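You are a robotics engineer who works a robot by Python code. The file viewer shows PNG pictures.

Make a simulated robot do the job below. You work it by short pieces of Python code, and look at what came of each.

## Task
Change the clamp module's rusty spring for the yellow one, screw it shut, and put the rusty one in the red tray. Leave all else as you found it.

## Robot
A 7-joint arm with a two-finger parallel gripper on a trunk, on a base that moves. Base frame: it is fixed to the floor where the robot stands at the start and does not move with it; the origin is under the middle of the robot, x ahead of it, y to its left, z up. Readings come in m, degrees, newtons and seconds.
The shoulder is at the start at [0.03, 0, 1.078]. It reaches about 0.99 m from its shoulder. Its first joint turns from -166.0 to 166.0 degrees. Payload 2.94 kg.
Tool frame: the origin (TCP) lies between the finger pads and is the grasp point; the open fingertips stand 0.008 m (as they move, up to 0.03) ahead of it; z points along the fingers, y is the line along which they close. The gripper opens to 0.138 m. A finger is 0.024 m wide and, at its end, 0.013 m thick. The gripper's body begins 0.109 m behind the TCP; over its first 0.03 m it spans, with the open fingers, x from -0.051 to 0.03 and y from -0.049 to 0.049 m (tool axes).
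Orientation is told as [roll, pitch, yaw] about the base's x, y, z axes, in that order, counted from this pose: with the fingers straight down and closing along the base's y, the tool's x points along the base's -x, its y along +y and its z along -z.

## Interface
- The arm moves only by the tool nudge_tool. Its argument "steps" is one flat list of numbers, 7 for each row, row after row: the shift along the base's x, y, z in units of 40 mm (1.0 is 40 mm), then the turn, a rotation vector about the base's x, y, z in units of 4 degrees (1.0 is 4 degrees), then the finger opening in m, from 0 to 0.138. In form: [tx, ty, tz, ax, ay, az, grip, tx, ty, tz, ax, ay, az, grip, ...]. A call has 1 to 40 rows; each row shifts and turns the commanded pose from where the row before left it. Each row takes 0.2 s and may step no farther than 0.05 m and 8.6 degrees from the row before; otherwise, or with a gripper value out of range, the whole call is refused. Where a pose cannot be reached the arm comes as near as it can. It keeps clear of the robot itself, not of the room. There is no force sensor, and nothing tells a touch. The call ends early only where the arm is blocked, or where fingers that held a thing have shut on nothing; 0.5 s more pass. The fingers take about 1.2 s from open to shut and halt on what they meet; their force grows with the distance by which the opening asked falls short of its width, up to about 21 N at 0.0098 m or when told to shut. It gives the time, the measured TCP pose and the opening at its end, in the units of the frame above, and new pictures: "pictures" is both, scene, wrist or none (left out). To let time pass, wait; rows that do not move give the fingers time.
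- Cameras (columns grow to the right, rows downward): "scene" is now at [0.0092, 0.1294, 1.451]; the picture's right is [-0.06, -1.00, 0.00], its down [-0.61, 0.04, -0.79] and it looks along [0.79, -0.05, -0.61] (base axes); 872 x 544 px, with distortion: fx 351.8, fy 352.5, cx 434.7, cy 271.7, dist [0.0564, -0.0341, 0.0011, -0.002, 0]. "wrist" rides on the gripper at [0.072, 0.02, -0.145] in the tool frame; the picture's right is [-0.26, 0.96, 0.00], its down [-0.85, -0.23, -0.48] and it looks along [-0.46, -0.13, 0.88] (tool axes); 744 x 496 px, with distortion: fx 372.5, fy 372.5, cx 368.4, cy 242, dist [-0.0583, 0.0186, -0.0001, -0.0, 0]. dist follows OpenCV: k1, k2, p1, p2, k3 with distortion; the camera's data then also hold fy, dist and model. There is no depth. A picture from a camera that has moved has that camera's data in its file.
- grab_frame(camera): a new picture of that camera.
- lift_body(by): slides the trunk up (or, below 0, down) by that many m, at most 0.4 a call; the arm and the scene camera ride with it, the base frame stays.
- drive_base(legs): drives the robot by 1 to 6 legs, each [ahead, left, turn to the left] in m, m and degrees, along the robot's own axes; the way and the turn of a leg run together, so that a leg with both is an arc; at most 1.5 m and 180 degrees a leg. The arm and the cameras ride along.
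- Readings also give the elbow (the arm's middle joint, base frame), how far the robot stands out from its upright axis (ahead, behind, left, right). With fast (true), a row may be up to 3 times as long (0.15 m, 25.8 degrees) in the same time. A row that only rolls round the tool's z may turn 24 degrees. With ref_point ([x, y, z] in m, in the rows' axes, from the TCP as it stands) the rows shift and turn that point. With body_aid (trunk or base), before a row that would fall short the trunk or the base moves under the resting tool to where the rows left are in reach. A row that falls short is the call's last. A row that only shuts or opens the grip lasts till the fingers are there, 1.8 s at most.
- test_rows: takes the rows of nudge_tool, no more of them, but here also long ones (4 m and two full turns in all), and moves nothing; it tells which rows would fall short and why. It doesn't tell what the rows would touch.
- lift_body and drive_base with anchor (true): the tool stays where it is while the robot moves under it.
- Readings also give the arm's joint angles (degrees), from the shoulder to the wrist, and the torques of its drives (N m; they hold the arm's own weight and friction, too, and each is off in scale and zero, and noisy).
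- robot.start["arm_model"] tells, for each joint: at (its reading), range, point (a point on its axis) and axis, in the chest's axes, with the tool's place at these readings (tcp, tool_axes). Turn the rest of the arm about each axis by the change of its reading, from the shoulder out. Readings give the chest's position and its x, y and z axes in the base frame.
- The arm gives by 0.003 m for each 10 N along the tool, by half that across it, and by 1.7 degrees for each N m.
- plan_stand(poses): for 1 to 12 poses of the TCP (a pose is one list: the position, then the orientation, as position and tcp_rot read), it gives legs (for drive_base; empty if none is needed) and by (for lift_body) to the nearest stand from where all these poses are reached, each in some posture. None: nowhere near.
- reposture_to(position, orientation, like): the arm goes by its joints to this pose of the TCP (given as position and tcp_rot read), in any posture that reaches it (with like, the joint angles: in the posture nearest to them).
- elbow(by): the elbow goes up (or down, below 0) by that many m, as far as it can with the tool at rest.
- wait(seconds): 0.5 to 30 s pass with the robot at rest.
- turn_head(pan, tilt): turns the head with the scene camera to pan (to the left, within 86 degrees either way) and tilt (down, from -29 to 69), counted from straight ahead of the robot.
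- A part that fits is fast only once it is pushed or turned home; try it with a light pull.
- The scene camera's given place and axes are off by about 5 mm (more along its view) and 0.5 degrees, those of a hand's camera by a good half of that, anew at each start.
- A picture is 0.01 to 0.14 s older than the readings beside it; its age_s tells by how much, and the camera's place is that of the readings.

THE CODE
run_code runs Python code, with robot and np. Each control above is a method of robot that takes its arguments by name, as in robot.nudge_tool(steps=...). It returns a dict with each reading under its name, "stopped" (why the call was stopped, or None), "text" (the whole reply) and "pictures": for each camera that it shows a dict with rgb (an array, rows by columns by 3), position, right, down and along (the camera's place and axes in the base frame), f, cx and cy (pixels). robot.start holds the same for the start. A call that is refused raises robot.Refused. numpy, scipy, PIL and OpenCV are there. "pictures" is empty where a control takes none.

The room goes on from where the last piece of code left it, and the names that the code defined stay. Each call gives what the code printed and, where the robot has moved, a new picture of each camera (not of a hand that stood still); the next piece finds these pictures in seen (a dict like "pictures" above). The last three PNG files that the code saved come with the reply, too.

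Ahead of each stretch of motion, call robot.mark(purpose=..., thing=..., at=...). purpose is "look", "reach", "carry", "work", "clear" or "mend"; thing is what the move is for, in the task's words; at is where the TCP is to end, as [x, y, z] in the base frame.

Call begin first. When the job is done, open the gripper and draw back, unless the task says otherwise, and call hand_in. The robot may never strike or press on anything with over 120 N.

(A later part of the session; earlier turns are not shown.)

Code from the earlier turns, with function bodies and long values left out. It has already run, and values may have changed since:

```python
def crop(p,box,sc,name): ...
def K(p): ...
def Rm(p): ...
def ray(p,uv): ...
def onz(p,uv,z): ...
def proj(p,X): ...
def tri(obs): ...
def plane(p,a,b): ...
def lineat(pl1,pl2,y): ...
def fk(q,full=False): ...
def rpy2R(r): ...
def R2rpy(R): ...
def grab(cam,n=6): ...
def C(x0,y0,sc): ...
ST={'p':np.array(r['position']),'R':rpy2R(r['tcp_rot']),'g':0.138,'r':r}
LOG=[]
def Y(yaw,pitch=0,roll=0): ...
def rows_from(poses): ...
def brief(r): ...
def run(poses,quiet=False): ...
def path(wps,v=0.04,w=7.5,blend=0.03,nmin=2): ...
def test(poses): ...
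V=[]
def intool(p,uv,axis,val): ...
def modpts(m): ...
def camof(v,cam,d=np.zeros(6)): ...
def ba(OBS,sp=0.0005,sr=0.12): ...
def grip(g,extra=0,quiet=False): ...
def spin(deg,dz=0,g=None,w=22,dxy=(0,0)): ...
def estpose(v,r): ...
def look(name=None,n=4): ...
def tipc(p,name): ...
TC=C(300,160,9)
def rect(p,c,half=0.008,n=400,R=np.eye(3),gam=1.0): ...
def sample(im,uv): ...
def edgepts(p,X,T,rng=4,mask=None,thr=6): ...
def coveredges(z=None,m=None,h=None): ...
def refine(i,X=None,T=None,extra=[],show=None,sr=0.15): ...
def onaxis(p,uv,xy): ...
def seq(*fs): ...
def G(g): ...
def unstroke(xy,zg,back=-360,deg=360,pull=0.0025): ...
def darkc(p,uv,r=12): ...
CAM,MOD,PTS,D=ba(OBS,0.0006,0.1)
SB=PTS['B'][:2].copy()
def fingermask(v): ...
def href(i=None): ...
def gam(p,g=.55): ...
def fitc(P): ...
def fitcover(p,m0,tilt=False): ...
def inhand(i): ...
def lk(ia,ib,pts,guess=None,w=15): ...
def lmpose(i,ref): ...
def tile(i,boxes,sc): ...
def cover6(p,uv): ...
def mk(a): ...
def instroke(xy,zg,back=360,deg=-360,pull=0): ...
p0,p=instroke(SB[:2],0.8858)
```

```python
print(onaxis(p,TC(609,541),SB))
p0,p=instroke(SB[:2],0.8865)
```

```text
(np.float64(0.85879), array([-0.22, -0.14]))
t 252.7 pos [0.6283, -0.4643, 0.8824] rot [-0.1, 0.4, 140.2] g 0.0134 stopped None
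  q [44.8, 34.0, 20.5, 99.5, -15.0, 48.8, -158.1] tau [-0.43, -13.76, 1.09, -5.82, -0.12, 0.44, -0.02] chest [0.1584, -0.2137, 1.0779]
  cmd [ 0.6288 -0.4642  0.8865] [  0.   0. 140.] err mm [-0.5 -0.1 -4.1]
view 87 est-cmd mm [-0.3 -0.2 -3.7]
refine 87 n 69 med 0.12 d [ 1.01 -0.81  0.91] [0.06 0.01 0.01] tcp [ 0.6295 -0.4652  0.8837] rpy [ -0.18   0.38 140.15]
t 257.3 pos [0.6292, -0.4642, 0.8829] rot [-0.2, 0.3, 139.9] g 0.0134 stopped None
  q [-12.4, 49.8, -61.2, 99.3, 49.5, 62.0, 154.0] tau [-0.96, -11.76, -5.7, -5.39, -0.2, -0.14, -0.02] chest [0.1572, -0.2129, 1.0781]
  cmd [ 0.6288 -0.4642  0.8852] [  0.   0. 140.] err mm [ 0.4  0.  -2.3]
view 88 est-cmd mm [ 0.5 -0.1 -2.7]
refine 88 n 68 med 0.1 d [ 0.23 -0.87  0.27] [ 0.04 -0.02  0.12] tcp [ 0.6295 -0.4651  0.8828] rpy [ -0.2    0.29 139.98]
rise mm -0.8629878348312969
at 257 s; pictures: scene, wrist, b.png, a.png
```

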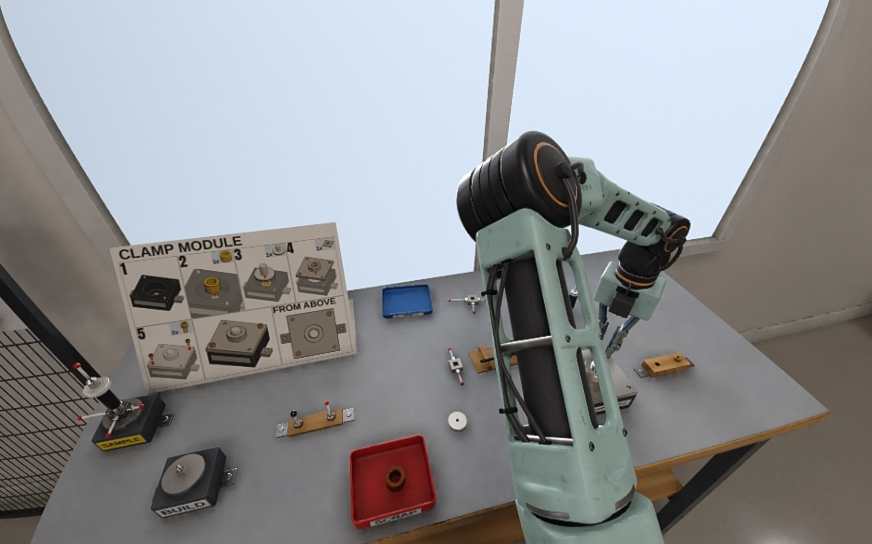

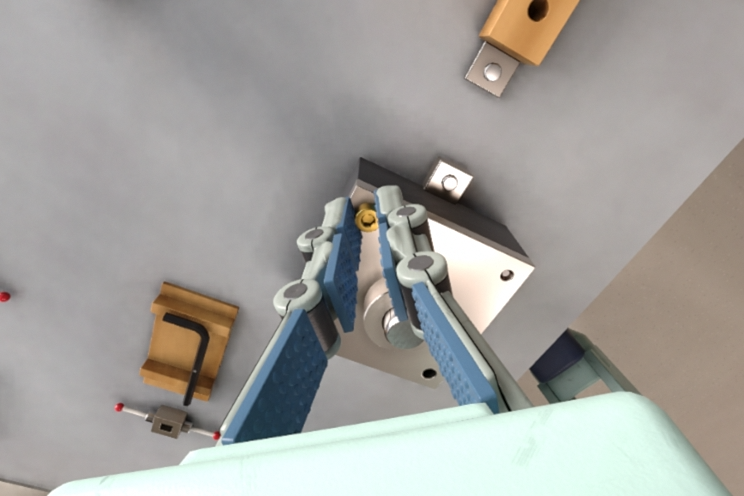

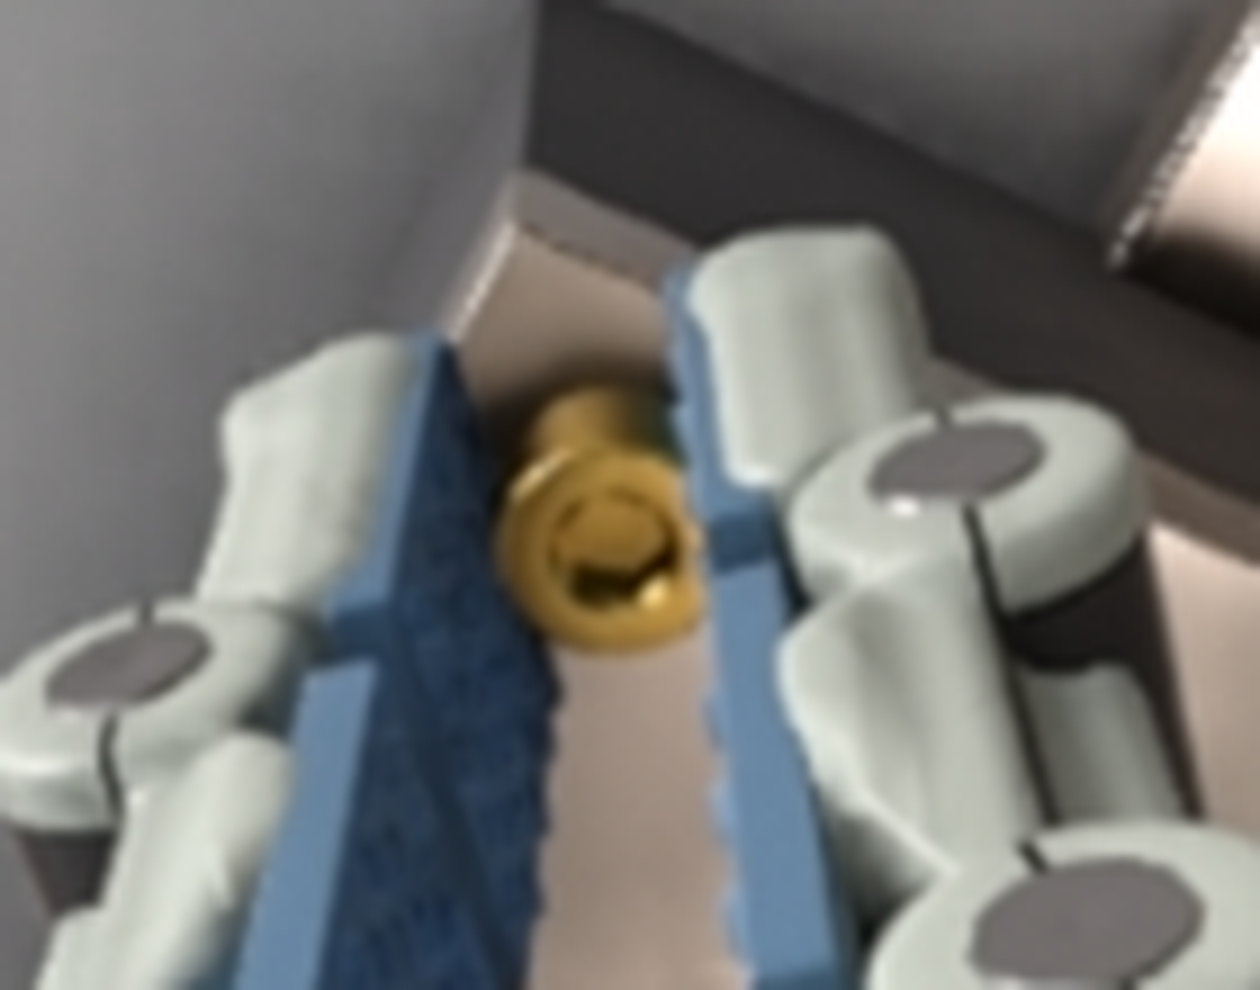

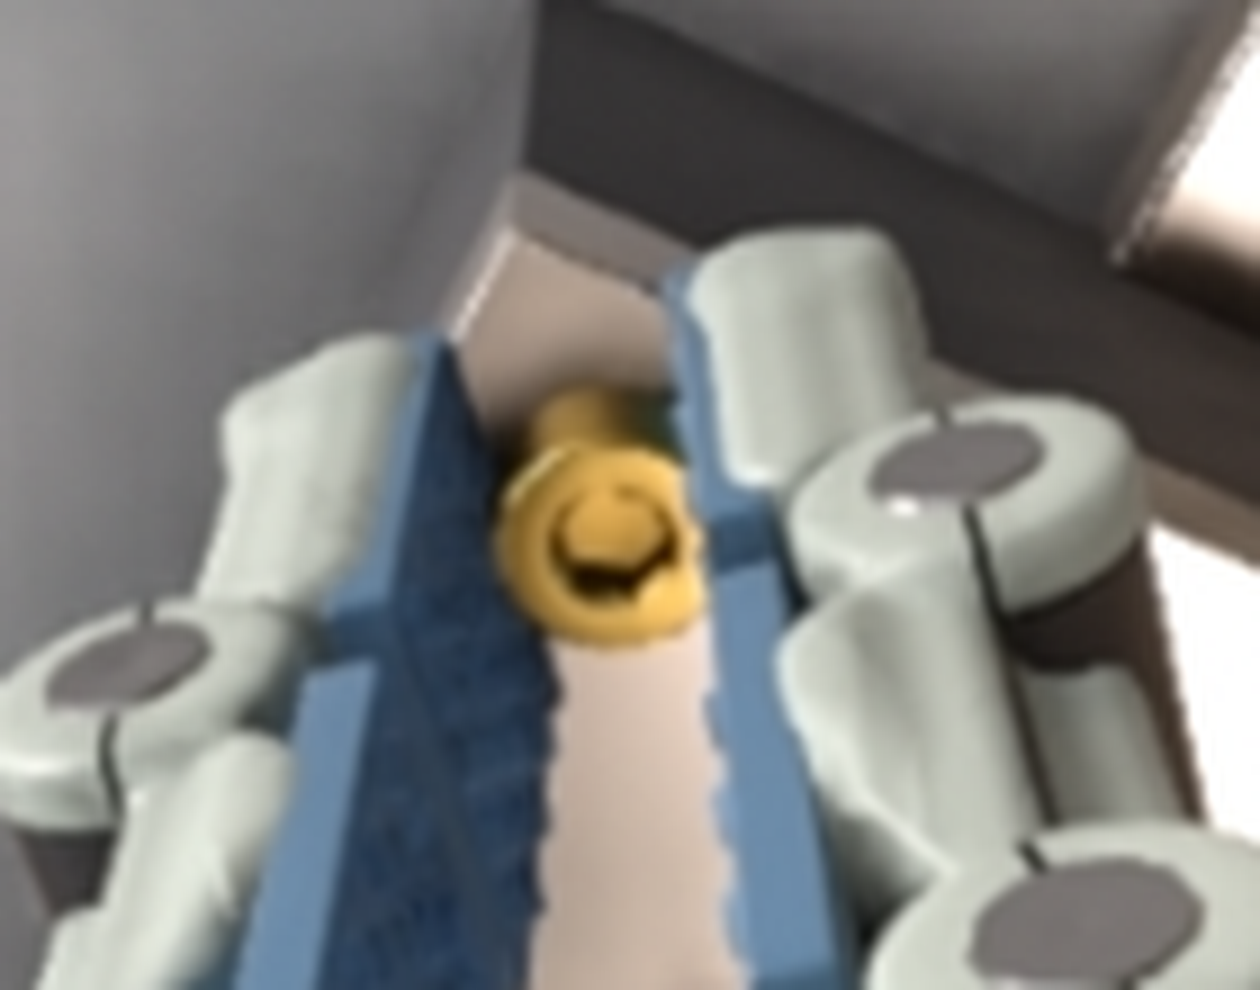

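```python
print(onaxis(p0,TC(612,549),SB),onaxis(p,TC(612,543),SB))
for i,v in enumerate(V):
    if np.linalg.norm(v['cp'][:2]-np.array(SB[:2]))<0.004: print(i,v['cp'].round(4),R2rpy(v['cR']).round(1),v['g'])
from PIL import Image
ims=[]
for i,uv in [(81,(612,535)),(82,(612,536)),(83,(610,549)),(84,(610,549)),(85,(609,541)),(86,(609,541)),(87,(612,549)),(88,(612,543))]:
    q=camof(V[i],CAM,V[i]['d']);z,e=onaxis(q,TC(*uv),SB)
    ims.append(rect(q,np.array([SB[0]+e[0]/1e3,SB[1]+e[1]/1e3,z]),0.008,300,gam=1.5));print(i,z)
Image.fromarray(np.vstack([np.hstack(ims[:4]),np.hstack(ims[4:])])).save('c.png')
```

```text
(np.float64(0.85874), array([0.08, 0.05])) (np.float64(0.85727), array([0.1 , 0.07]))
22 [ 0.629  -0.4636  0.8839] [  0.    0.1 156.8] 0.0238
23 [ 0.6279 -0.4635  0.8821] [  0.2   0.1 156.7] 0.0133
24 [ 0.629  -0.4645  0.8834] [  0.1   0.1 157. ] 0.0133
25 [ 0.6288 -0.4647  0.8829] [  0.1  -0.2 156.7] 0.0133
26 [ 0.6284 -0.4641  0.8843] [  0.3  -0.3 157.2] 0.0133
27 [ 0.6297 -0.4643  0.8853] [  0.   -0.4 156.8] 0.0133
28 [ 0.6297 -0.4644  0.8861] [  0.3  -0.1 157.1] 0.0133
29 [ 0.6282 -0.4644  0.885 ] [ -0.   -0.1 156.9] 0.0133
30 [ 0.6287 -0.464   0.8866] [  0.2  -0.1 157.1] 0.0133
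31 [ 0.6292 -0.4646  0.8881] [ -0.2   0.  156.8] 0.0133
32 [ 0.6287 -0.4642  0.8924] [ -0.2  -0.1 156.9] 0.0129
79 [ 0.6293 -0.464   0.909 ] [ -0.2   0.  139.8] 0.013
80 [ 0.6296 -0.4638  0.8928] [ -0.2   0.1 139.7] 0.013
81 [ 0.6281 -0.4641  0.8881] [ -0.2  -0.  139.7] 0.013
82 [ 0.6289 -0.4645  0.8872] [ -0.4   0.  139.9] 0.0118
83 [ 0.629  -0.464   0.8838] [  0.1  -0.2 139.9] 0.0134
84 [ 0.6288 -0.4642  0.8821] [ -0.4   0.1 139.9] 0.0134
85 [ 0.6286 -0.4642  0.8828] [ -0.   -0.1 140.3] 0.0134
86 [ 0.6284 -0.464   0.8822] [ -0.3  -0.2 139.9] 0.0134
87 [ 0.6285 -0.4644  0.8828] [ -0.1   0.4 140.1] 0.0134
88 [ 0.6293 -0.4643  0.8825] [ -0.2   0.3 139.9] 0.0134
81 0.86273
82 0.86166
83 0.86113
84 0.86025
85 0.85966
86 0.85879
87 0.85874
88 0.85727
at 257 s; pictures: c.png
```

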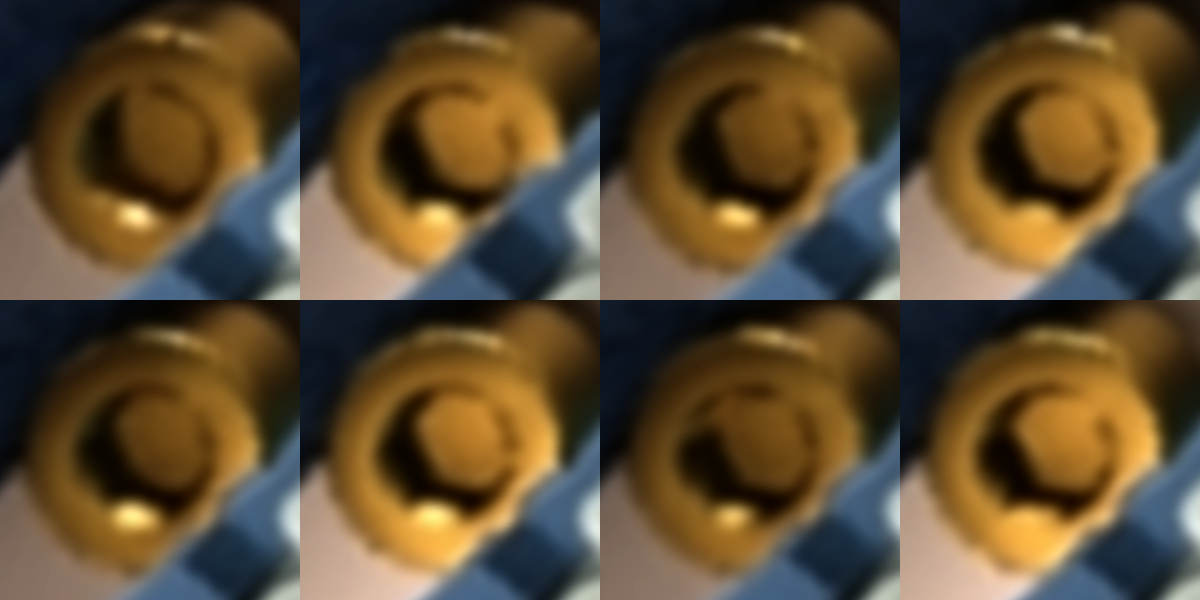

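```python
p0,p=instroke(SB[:2],0.8865,back=330,deg=-150)
def hexv(idx,xy,z,name='c.png'):
    ims=[rect(camof(V[i],CAM,V[i]['d']),np.array([xy[0],xy[1],z]),0.009,360,gam=1.5) for i in idx]
    Image.fromarray(np.hstack(ims)).save(name)
hexv([len(V)-3,len(V)-2,len(V)-1],SB,0.8575)
```

```text
t 262.0 pos [0.6282, -0.4646, 0.8847] rot [-0.2, 0.3, 110.3] g 0.0134 stopped None
  q [39.0, 33.1, 12.7, 99.3, -9.3, 48.2, -132.7] tau [-0.89, -13.61, 1.09, -7.24, 0.13, -0.13, -0.04] chest [0.1578, -0.2135, 1.08]
  cmd [ 0.6288 -0.4642  0.8865] [  0.   0. 110.] err mm [-0.6 -0.4 -1.8]
view 89 est-cmd mm [ 0.1 -0.6 -2. ]
refine 89 n 95 med 0.13 d [ 0.23 -0.82 -0.05] [-0.   -0.05  0.06] tcp [ 0.6291 -0.4656  0.8844] rpy [ -0.23   0.34 110.32]
t 264.4 pos [0.6305, -0.4651, 0.8853] rot [0.1, -0.2, -40.0] g 0.0134 stopped None
  q [12.2, 34.6, -22.8, 99.0, 16.8, 49.6, -2.7] tau [-1.23, -12.96, -1.96, -5.76, 0.03, 0.06, 0.06] chest [0.1579, -0.2135, 1.0796]
  cmd [ 0.6288 -0.4642  0.886 ] [  0.   0. -40.] err mm [ 1.7 -0.9 -0.7]
view 90 est-cmd mm [ 0.9 -0.7 -1.2]
refine 90 n 81 med 0.13 d [-1.05  0.31 -0.96] [0.05 0.   0.08] tcp [ 0.6287 -0.4646  0.8838] rpy [  0.1   -0.15 -39.93]
rise mm -0.5896040591412133
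at 264 s; pictures: scene, wrist, b.png, a.png, c.png
```

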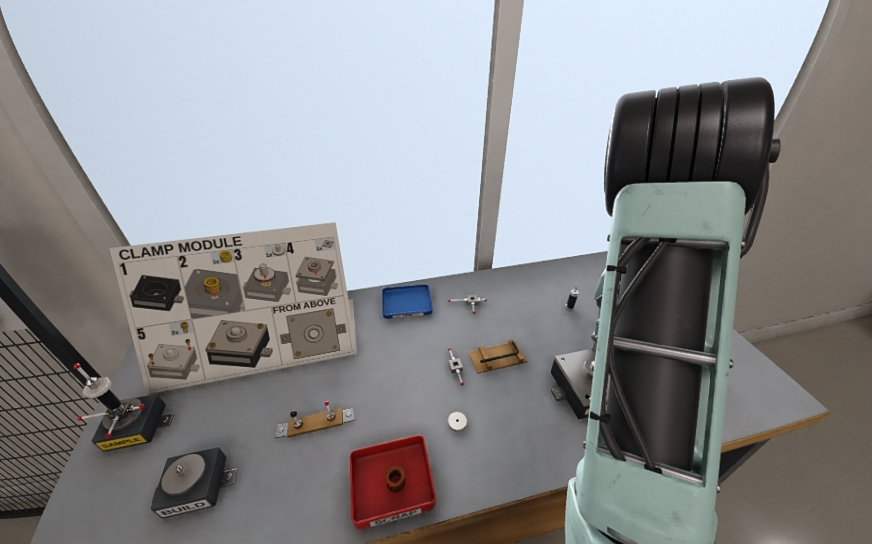

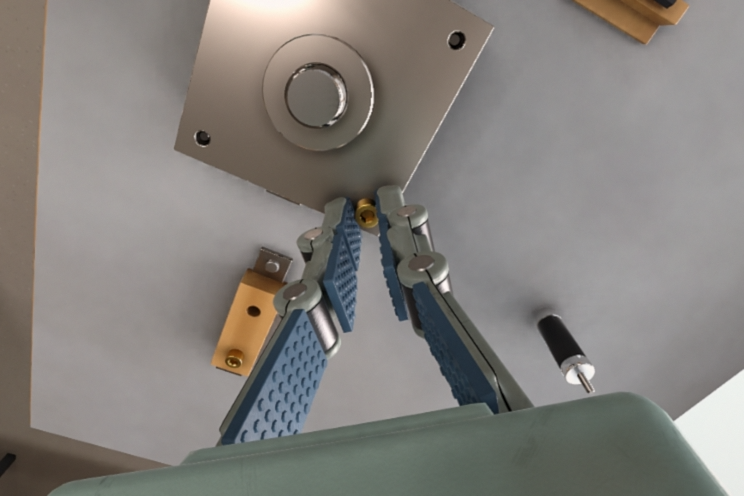

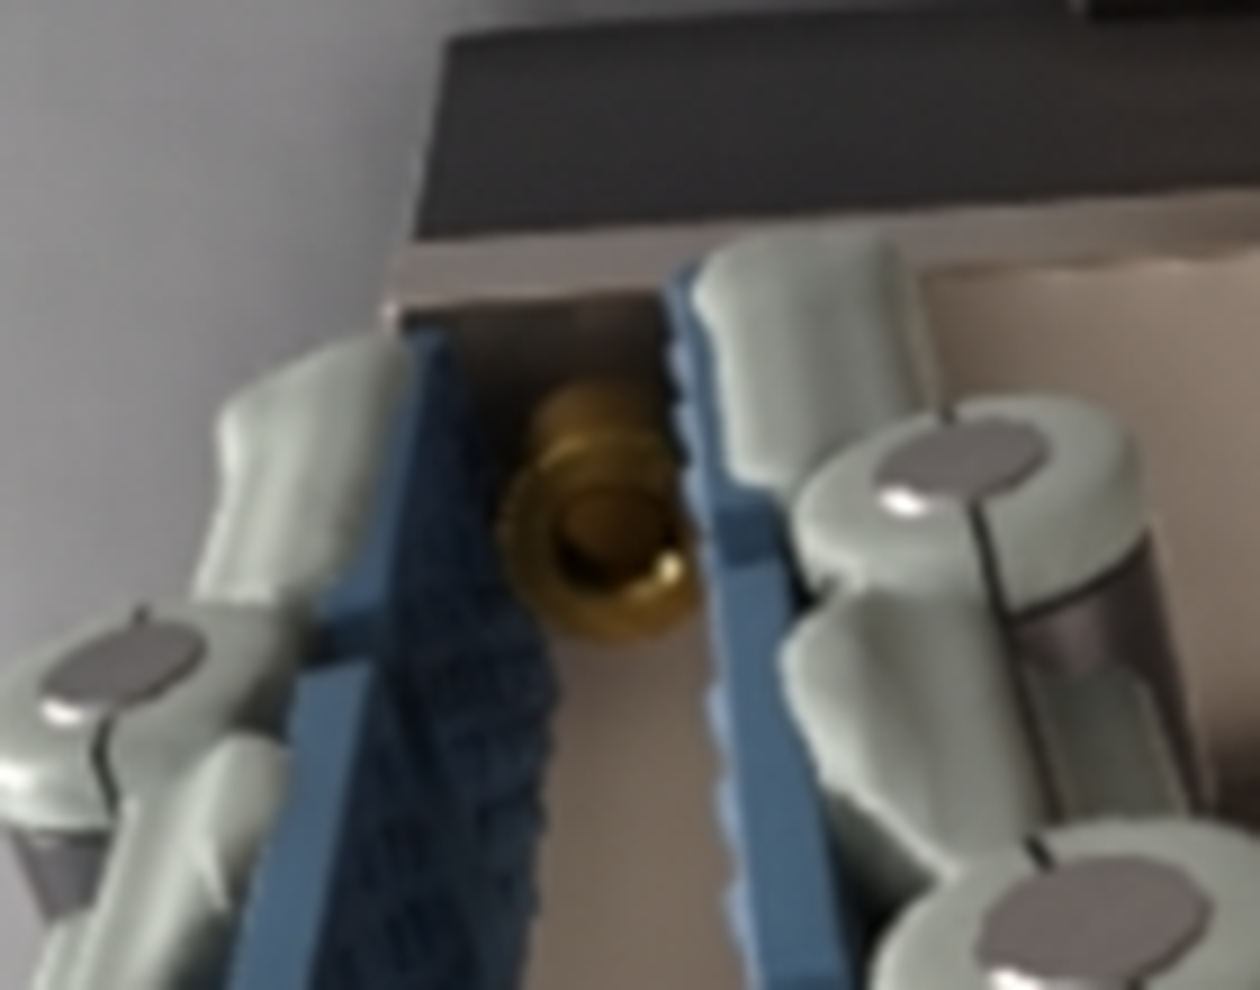

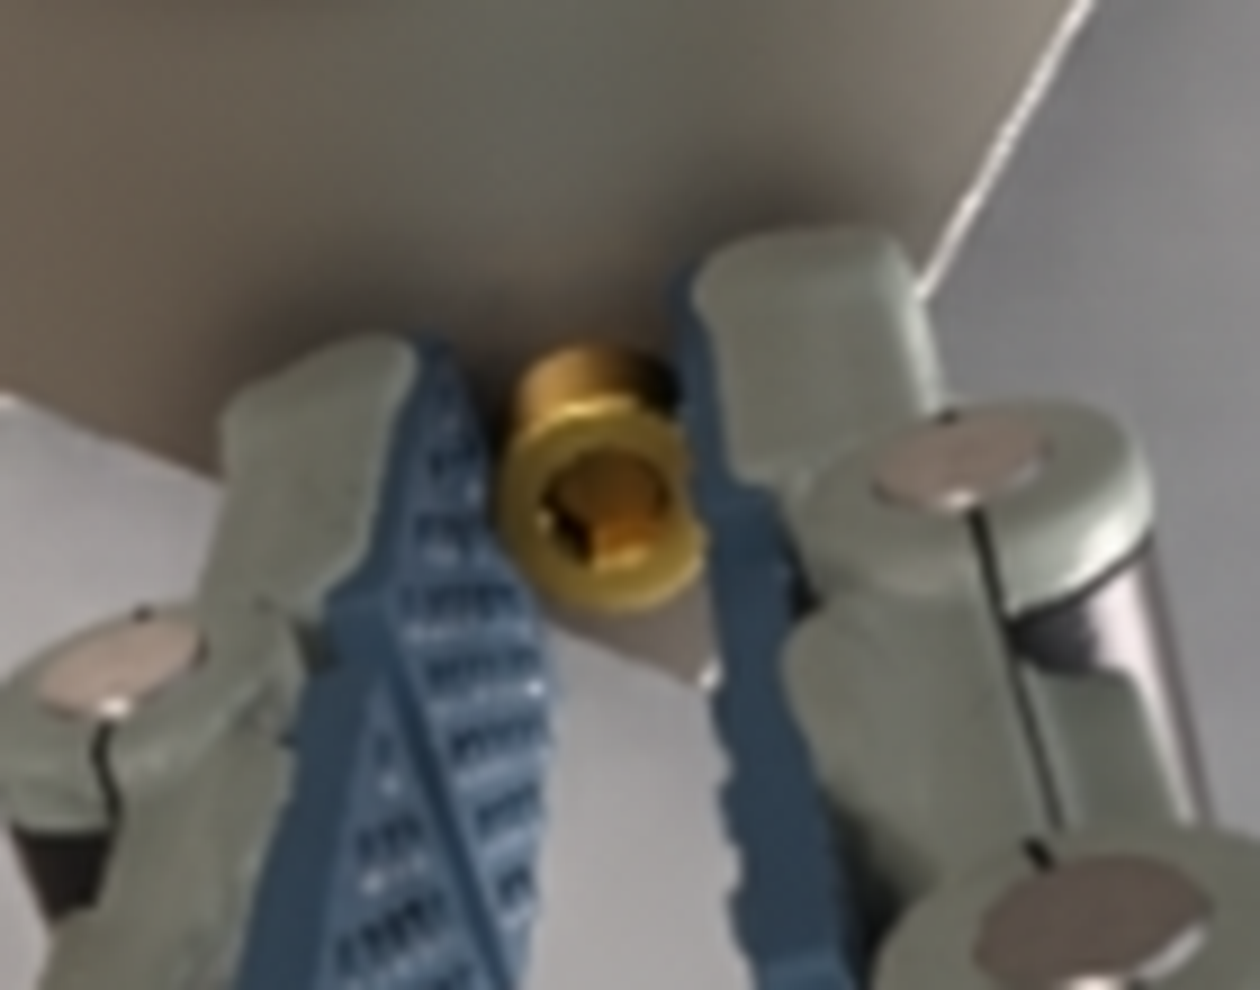

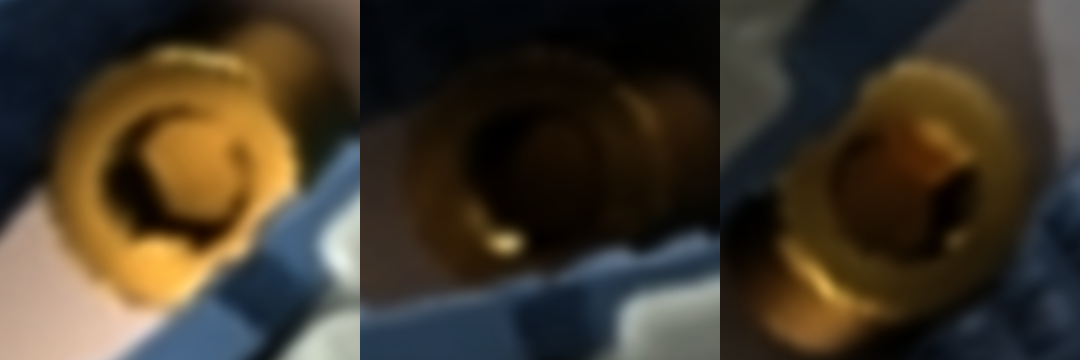

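```python
r=run(spin(-90,w=15))
p=look();tipc(p,'a.png');p=refine(len(V)-1)
def hexv(idx,xy,z,name='c.png',g=1.0):
    ims=[rect(camof(V[i],CAM,V[i].get('d',np.zeros(6))),np.array([xy[0],xy[1],z]),0.009,480,gam=g) for i in idx]
    Image.fromarray(np.hstack(ims)).save(name)
hexv([88,90,91],SB,0.8575)
```

```text
t 266.1 pos [0.63, -0.4637, 0.8853] rot [0.0, 0.4, -129.8] g 0.012 stopped None
  q [-1.2, 39.9, -42.3, 99.0, 32.7, 54.1, 75.1] tau [-0.03, -11.26, -3.86, -4.32, -0.36, -0.03, 0.2] chest [0.1576, -0.2132, 1.0796]
  cmd [ 0.6288 -0.4642  0.886 ] [   0.    0. -130.] err mm [ 1.2  0.5 -0.7]
view 91 est-cmd mm [ 0.2 -0.3 -1.2]
refine 91 n 101 med 0.08 d [-0.79  0.79 -0.24] [ 0.   -0.09  0.09] tcp [ 0.6282 -0.4637  0.8845] rpy [   0.11    0.44 -129.71]
at 266 s; pictures: scene, wrist, a.png, c.png
```

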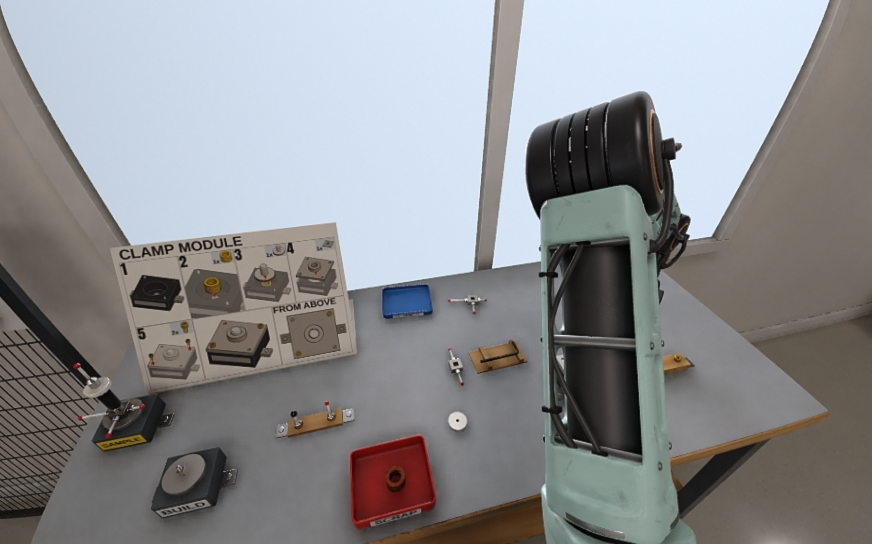

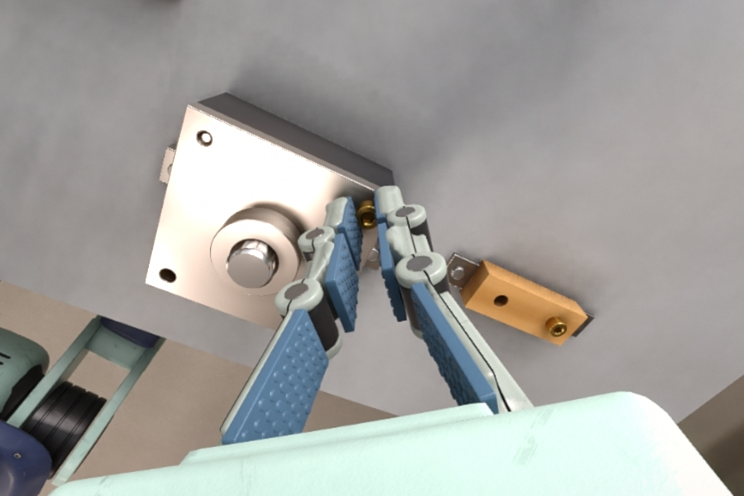

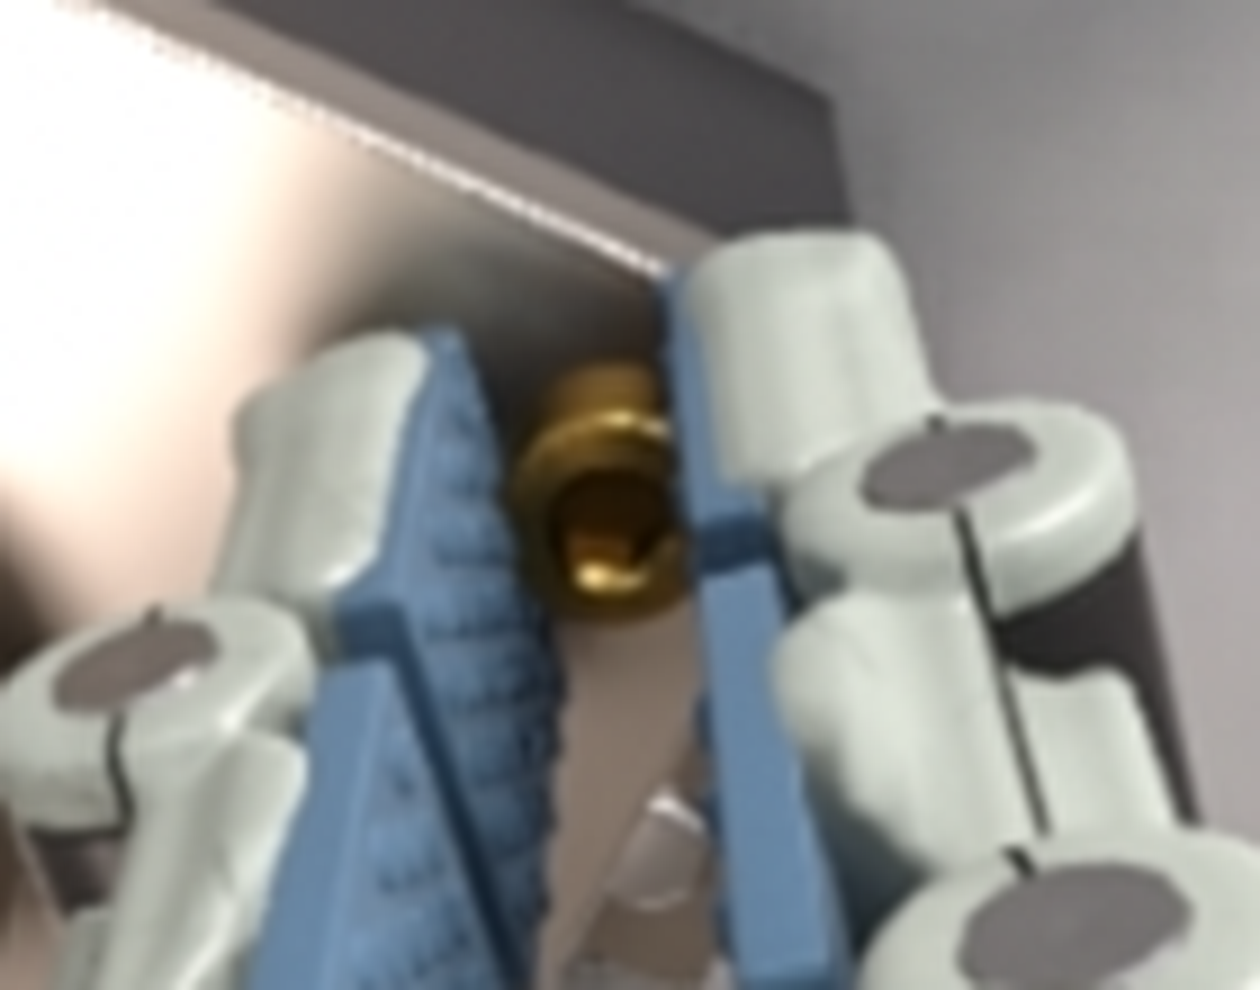

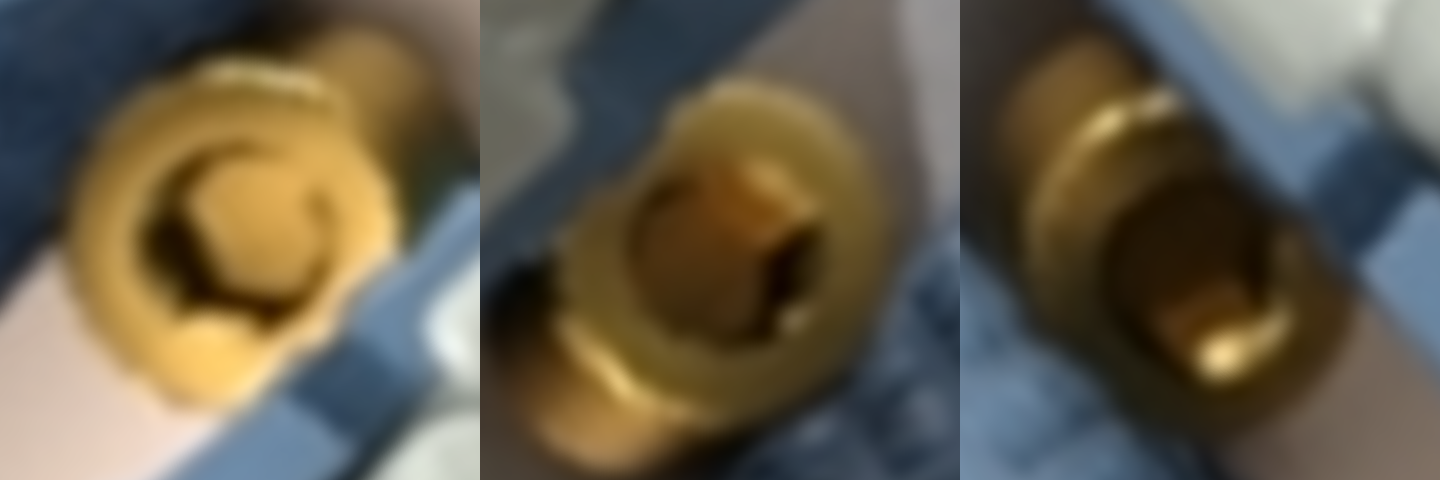

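```python
def tri(obs):
    A=np.zeros((3,3));b=np.zeros(3)
    for q,uv in obs:
        o,d=ray(q,uv);d=d/np.linalg.norm(d);M=np.eye(3)-np.outer(d,d);A+=M;b+=M@o
    X=np.linalg.solve(A,b);return X,[(proj(q,X)[0]-uv).round(2) for q,uv in obs]
cv=lambda i:camof(V[i],CAM,V[i]['d'])
print(tri([(cv(89),TC(614,538)),(cv(90),TC(607,508)),(cv(91),TC(621,519))]))
for i,(pp,RR,r) in enumerate(LOG):
    print(i,r['time'],pp.round(4),R2rpy(RR).round(0)[2],r['grip_width'],[k for k in r if 'torq' in k] and r[[k for k in r if 'torq' in k][0]][6])
s=grab('scene',8);crop(s,(100,215,370,400),6,'c.png')
```

```text
(array([ 0.6285, -0.4642,  0.8577]), [array([0.92, 0.04]), array([0.55, 0.24]), array([ 0.27, -0.26])])
0 6.6 [ 0.55 -0.46  1.  ] -5.0 0.0354 -0.09
1 9.4 [ 0.538 -0.415  0.96 ] -85.0 0.0354 -0.03
2 12.0 [ 0.53  -0.394  0.925] -165.0 0.0354 -0.02
3 13.3 [ 0.5285 -0.3918  0.8905] -180.0 0.0238 -0.01
4 14.1 [ 0.5285 -0.3918  0.8905] -180.0 0.0 -0.04
5 15.6 [ 0.5285 -0.3918  0.8905] -150.0 0.0 0.0
6 17.0 [ 0.5277 -0.3914  0.8825] -150.0 0.0237 -0.1
7 17.8 [ 0.5277 -0.3914  0.8825] -150.0 0.0131 -0.1
8 19.1 [ 0.5277 -0.3914  0.8825] -120.0 0.0131 -0.04
9 23.1 [ 0.5277 -0.3914  0.8837] 150.0 0.0128 0.0
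10 27.9 [ 0.5277 -0.3914  0.8834] 162.0 0.0132 0.0
11 32.2 [ 0.5277 -0.3914  0.8856] 162.0 0.0132 -0.08
12 32.9 [ 0.5277 -0.3914  0.8881] 162.0 0.0132 -0.05
13 38.6 [ 0.5277 -0.3914  0.8835] 162.0 0.0132 -0.08
14 43.1 [ 0.5277 -0.3914  0.8872] 162.0 0.0132 0.04
15 48.1 [ 0.5277 -0.3914  0.8838] 162.0 0.0132 -0.08
16 52.7 [ 0.5277 -0.3914  0.8876] 162.0 0.0128 -0.04
17 57.7 [ 0.5277 -0.3914  0.885 ] 162.0 0.0128 -0.07
18 62.4 [ 0.5277 -0.3914  0.8888] 162.0 0.0128 -0.03
19 66.6 [ 0.6218 -0.633   0.886 ] 30.0 0.0128 -0.04
20 68.1 [ 0.6234 -0.638   0.869 ] 30.0 0.0128 0.01
21 69.6 [ 0.6234 -0.6378  0.8482] 30.0 0.0128 -0.06
22 70.1 [ 0.6234 -0.6378  0.8482] 30.0 0.0238 -0.02
23 76.7 [ 0.6288 -0.4642  0.8812] 157.0 0.0238 -0.09
24 78.2 [ 0.6288 -0.4642  0.8802] 157.0 0.0133 -0.06
25 82.4 [ 0.6288 -0.4642  0.8814] 157.0 0.0133 -0.05
26 87.2 [ 0.6288 -0.4642  0.8808] 157.0 0.0133 -0.08
27 91.4 [ 0.6288 -0.4642  0.882 ] 157.0 0.0133 -0.07
28 96.5 [ 0.6288 -0.4642  0.8818] 157.0 0.0133 -0.05
29 100.7 [ 0.6288 -0.4642  0.883 ] 157.0 0.0133 -0.06
30 105.4 [ 0.6288 -0.4642  0.883 ] 157.0 0.0133 -0.03
31 109.6 [ 0.6288 -0.4642  0.8842] 157.0 0.0133 -0.07
32 114.3 [ 0.6288 -0.4642  0.8842] 157.0 0.0133 0.0
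33 119.1 [ 0.6288 -0.4642  0.8884] 157.0 0.0129 -0.03
34 122.1 [ 0.6151 -0.5901  0.875 ] 75.0 0.0129 -0.03
35 123.7 [ 0.6152 -0.5906  0.8495] 75.0 0.0129 -0.01
36 124.5 [ 0.6158 -0.5924  0.8484] 75.0 0.0237 -0.02
37 127.1 [ 0.5782 -0.4279  0.905 ] 9.0 0.0623 -0.09
38 129.4 [ 0.5782 -0.4279  0.8812] 9.0 0.0457 0.04
39 131.6 [ 0.5782 -0.4279  0.935 ] 9.0 0.0457 -0.08
40 134.7 [ 0.511 -0.272  0.85 ] 9.0 0.0457 -0.06
41 135.9 [ 0.511  -0.272   0.8378] 9.0 0.0457 -0.16
42 136.6 [ 0.511  -0.272   0.8368] 9.0 0.0574 -0.06
43 139.9 [ 0.5782 -0.4279  0.8785] 9.0 0.0377 -0.08
44 141.2 [ 0.5782 -0.4279  0.8788] 9.0 0.024 -0.02
45 142.9 [ 0.5782 -0.4279  0.925 ] 9.0 0.024 0.0
46 145.3 [ 0.712 -0.42   0.858] 9.0 0.024 -0.03
47 146.4 [ 0.712  -0.42    0.8465] 9.0 0.024 -0.04
48 147.0 [ 0.712  -0.42    0.8465] 9.0 0.0377 -0.01
49 149.6 [ 0.5782 -0.4279  0.884 ] 9.0 0.0377 -0.04
50 150.7 [ 0.5785 -0.4278  0.8735] 9.0 0.0345 -0.06
51 152.6 [ 0.5785 -0.4281  0.852 ] 9.0 0.0341 -0.08
52 154.4 [ 0.579  -0.4283  0.849 ] 9.0 0.0322 -0.07
53 156.3 [ 0.5785 -0.4281  0.9   ] 9.0 0.0322 0.03
54 160.0 [ 0.428 -0.032  0.856] 30.0 0.0322 0.01
55 161.2 [ 0.428  -0.032   0.8415] 30.0 0.0322 0.02
56 162.0 [ 0.428  -0.032   0.8415] 30.0 0.0504 -0.06
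57 164.0 [ 0.52  -0.04   0.925] 25.0 0.0504 0.01
58 170.0 [ 0.858 -0.052  0.885] 13.0 0.0504 -0.05
59 171.9 [ 0.869  -0.0523  0.845 ] 13.0 0.0442 -0.06
60 172.7 [ 0.869  -0.0523  0.845 ] 13.0 0.0316 -0.04
61 177.2 [ 0.5776 -0.4279  0.895 ] 9.0 0.0316 -0.03
62 179.1 [ 0.5776 -0.4281  0.862 ] 9.0 0.0316 0.0
63 180.8 [ 0.5778 -0.4279  0.847 ] 9.0 0.0312 0.05
64 181.5 [ 0.5778 -0.4279  0.849 ] 9.0 0.0338 0.01
65 183.2 [ 0.5776 -0.4279  0.888 ] 9.0 0.0348 -0.02
66 185.5 [ 0.7107 -0.4186  0.872 ] 9.0 0.0406 -0.07
67 186.8 [ 0.7107 -0.4186  0.85  ] 9.0 0.0406 0.01
68 188.1 [ 0.7116 -0.4184  0.8503] 9.0 0.0241 -0.09
69 190.9 [ 0.5785 -0.4278  0.91  ] 9.0 0.0241 -0.04
70 192.3 [ 0.5785 -0.4278  0.898 ] 9.0 0.0241 -0.07
71 193.4 [ 0.5787 -0.4278  0.8945] 9.0 0.0241 0.02
72 195.1 [ 0.5784 -0.4277  0.878 ] 9.0 0.0241 -0.03
73 195.8 [ 0.5784 -0.4277  0.88  ] 9.0 0.0403 -0.02
74 198.9 [ 0.5107 -0.2708  0.858 ] 9.0 0.0601 -0.06
75 201.7 [ 0.5103 -0.2708  0.8388] 9.0 0.0461 -0.14
76 205.1 [ 0.5782 -0.4279  0.929 ] 9.0 0.0461 -0.08
77 206.5 [ 0.5787 -0.4279  0.9235] 9.0 0.0461 0.01
78 208.6 [ 0.5787 -0.4281  0.897 ] 9.0 0.0461 -0.08
79 210.4 [ 0.5785 -0.4277  0.882 ] 9.0 0.0461 0.1
80 211.4 [ 0.5785 -0.4277  0.884 ] 9.0 0.0576 -0.04
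81 214.3 [ 0.6151 -0.5901  0.866 ] 75.0 0.0252 0.02
82 215.9 [ 0.6162 -0.5908  0.848 ] 75.0 0.0222 0.0
83 217.0 [ 0.6162 -0.5908  0.8478] 75.0 0.013 0.0
84 220.8 [ 0.6288 -0.4642  0.908 ] 140.0 0.013 -0.02
85 222.5 [ 0.6287 -0.4642  0.8935] 140.0 0.013 0.0
86 223.8 [ 0.6285 -0.4644  0.8865] 140.0 0.013 -0.08
87 228.4 [ 0.6287 -0.4643  0.8852] 140.0 0.0118 -0.02
88 233.3 [ 0.6288 -0.4642  0.8855] 140.0 0.0134 0.01
89 237.9 [ 0.6288 -0.4642  0.8842] 140.0 0.0134 0.02
90 242.9 [ 0.6288 -0.4642  0.8858] 140.0 0.0134 0.0
91 247.5 [ 0.6288 -0.4642  0.8846] 140.0 0.0134 0.0
92 252.7 [ 0.6288 -0.4642  0.8865] 140.0 0.0134 -0.02
93 257.3 [ 0.6288 -0.4642  0.8852] 140.0 0.0134 -0.02
94 262.0 [ 0.6288 -0.4642  0.8865] 110.0 0.0134 -0.04
95 264.4 [ 0.6288 -0.4642  0.886 ] -40.0 0.0134 0.06
96 266.1 [ 0.6288 -0.4642  0.886 ] -130.0 0.012 0.2
at 266 s; pictures: c.png
```

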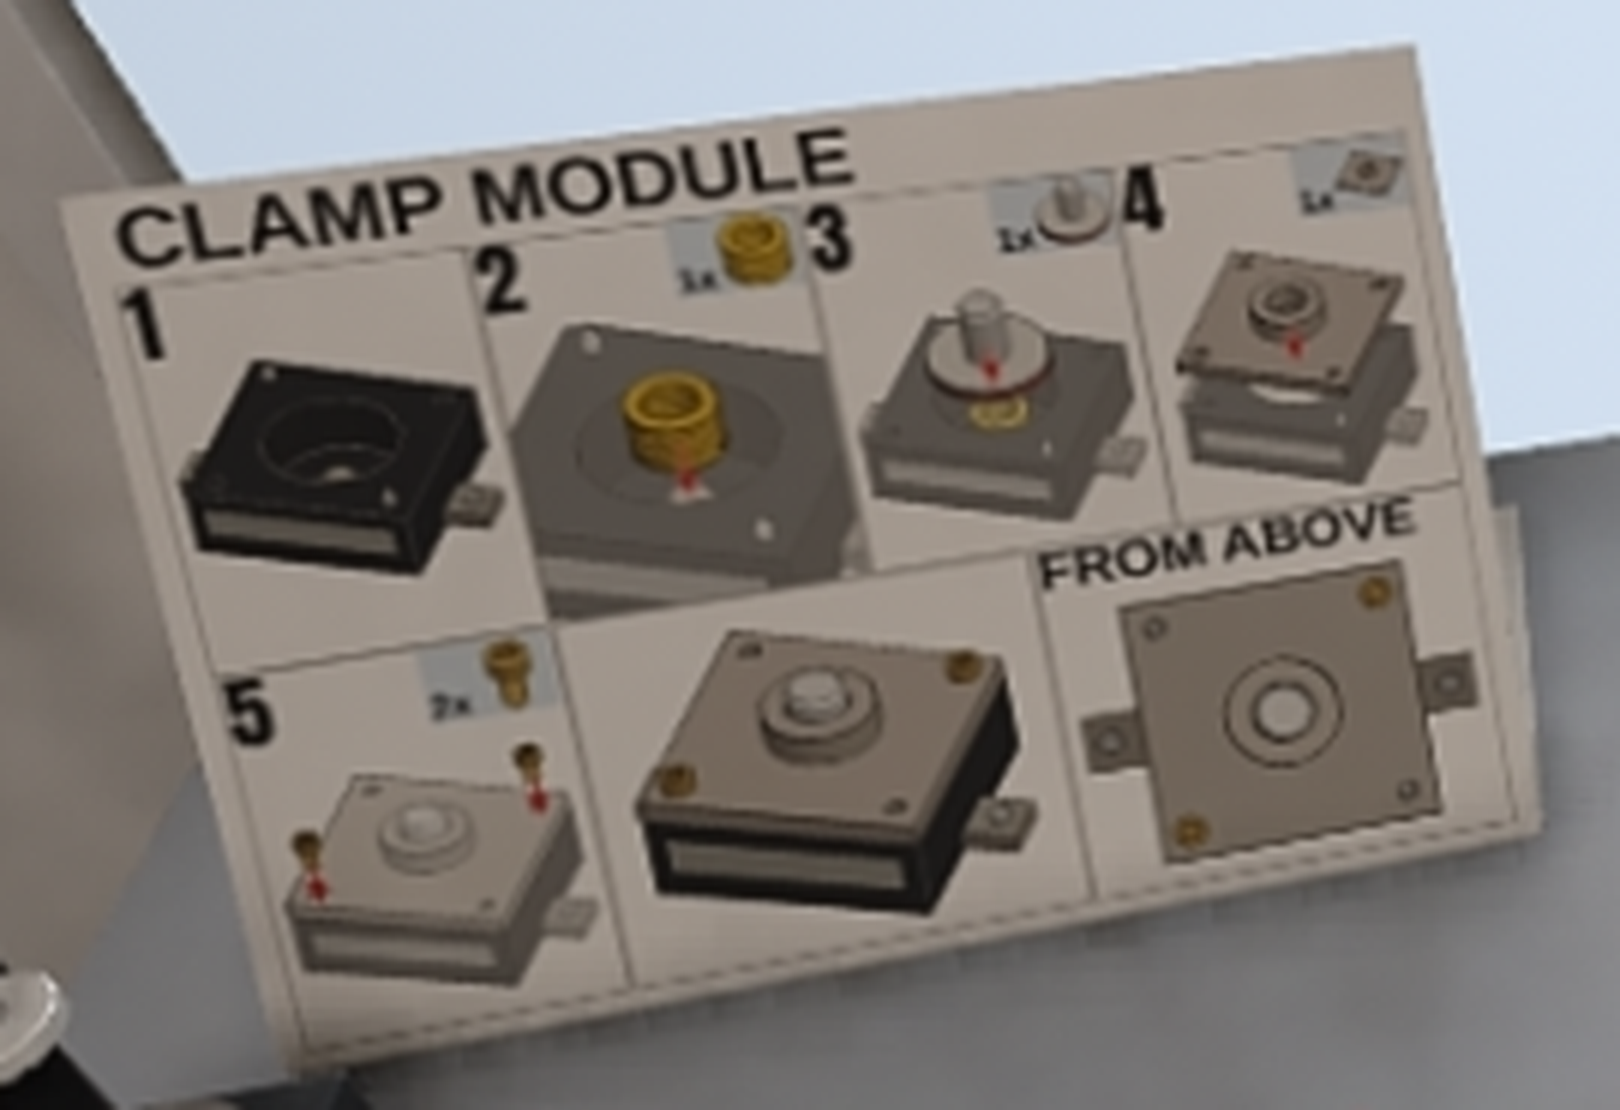

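```python
robot.mark(purpose='clear',thing='rear screw',at=[0.6288,-0.4642,0.905])
r=grip(0.022)
p=look();p=refine(len(V)-1);hexv([90,91,92],SB,0.8577,g=0.7)
robot.mark(purpose='reach',thing='front screw',at=[0.6232,-0.6368,0.848])
ps=path([([0.6288,-0.4642,0.908],Y(-115),None),([0.6232,-0.6368,0.895],Y(-15),None),([0.6232,-0.6368,0.864],Y(0),None)],v=0.03,w=8.2,blend=0.012)
print(len(ps));r=run(ps)
p=look();tipc(p,'a.png')
```

```text
t 266.6 pos [0.6274, -0.4646, 0.884] rot [0.1, 0.1, -130.1] g 0.0222 stopped None
  q [-1.5, 39.9, -42.5, 99.2, 32.6, 53.9, 75.6] tau [-0.97, -12.73, -3.28, -5.64, -0.02, 0.1, -0.08] chest [0.1577, -0.2136, 1.0795]
  cmd [ 0.6288 -0.4642  0.886 ] [   0.    0. -130.] err mm [-1.4 -0.4 -2. ]
view 92 est-cmd mm [-0.9 -0.3 -2.2]
refine 92 n 113 med 0.11 d [-0.64  0.1  -0.69] [-0.01 -0.08  0.03] tcp [ 0.6272 -0.4644  0.8831] rpy [   0.13    0.18 -130.11]
18
t 270.7 pos [0.6229, -0.6375, 0.8588] rot [0.1, -0.2, 0.2] g 0.0222 stopped None
  q [36.8, 49.6, -12.4, 73.3, 11.3, 58.3, -51.5] tau [-0.86, -17.55, -1.25, -7.18, 0.1, 0.0, -0.01] chest [0.1578, -0.2136, 1.0799]
  cmd [ 0.6232 -0.6368  0.864 ] [0. 0. 0.] err mm [-0.3 -0.7 -5.2]
view 93 est-cmd mm [-0.2 -1.7 -4.5]
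at 271 s; pictures: scene, wrist, c.png, a.png
```

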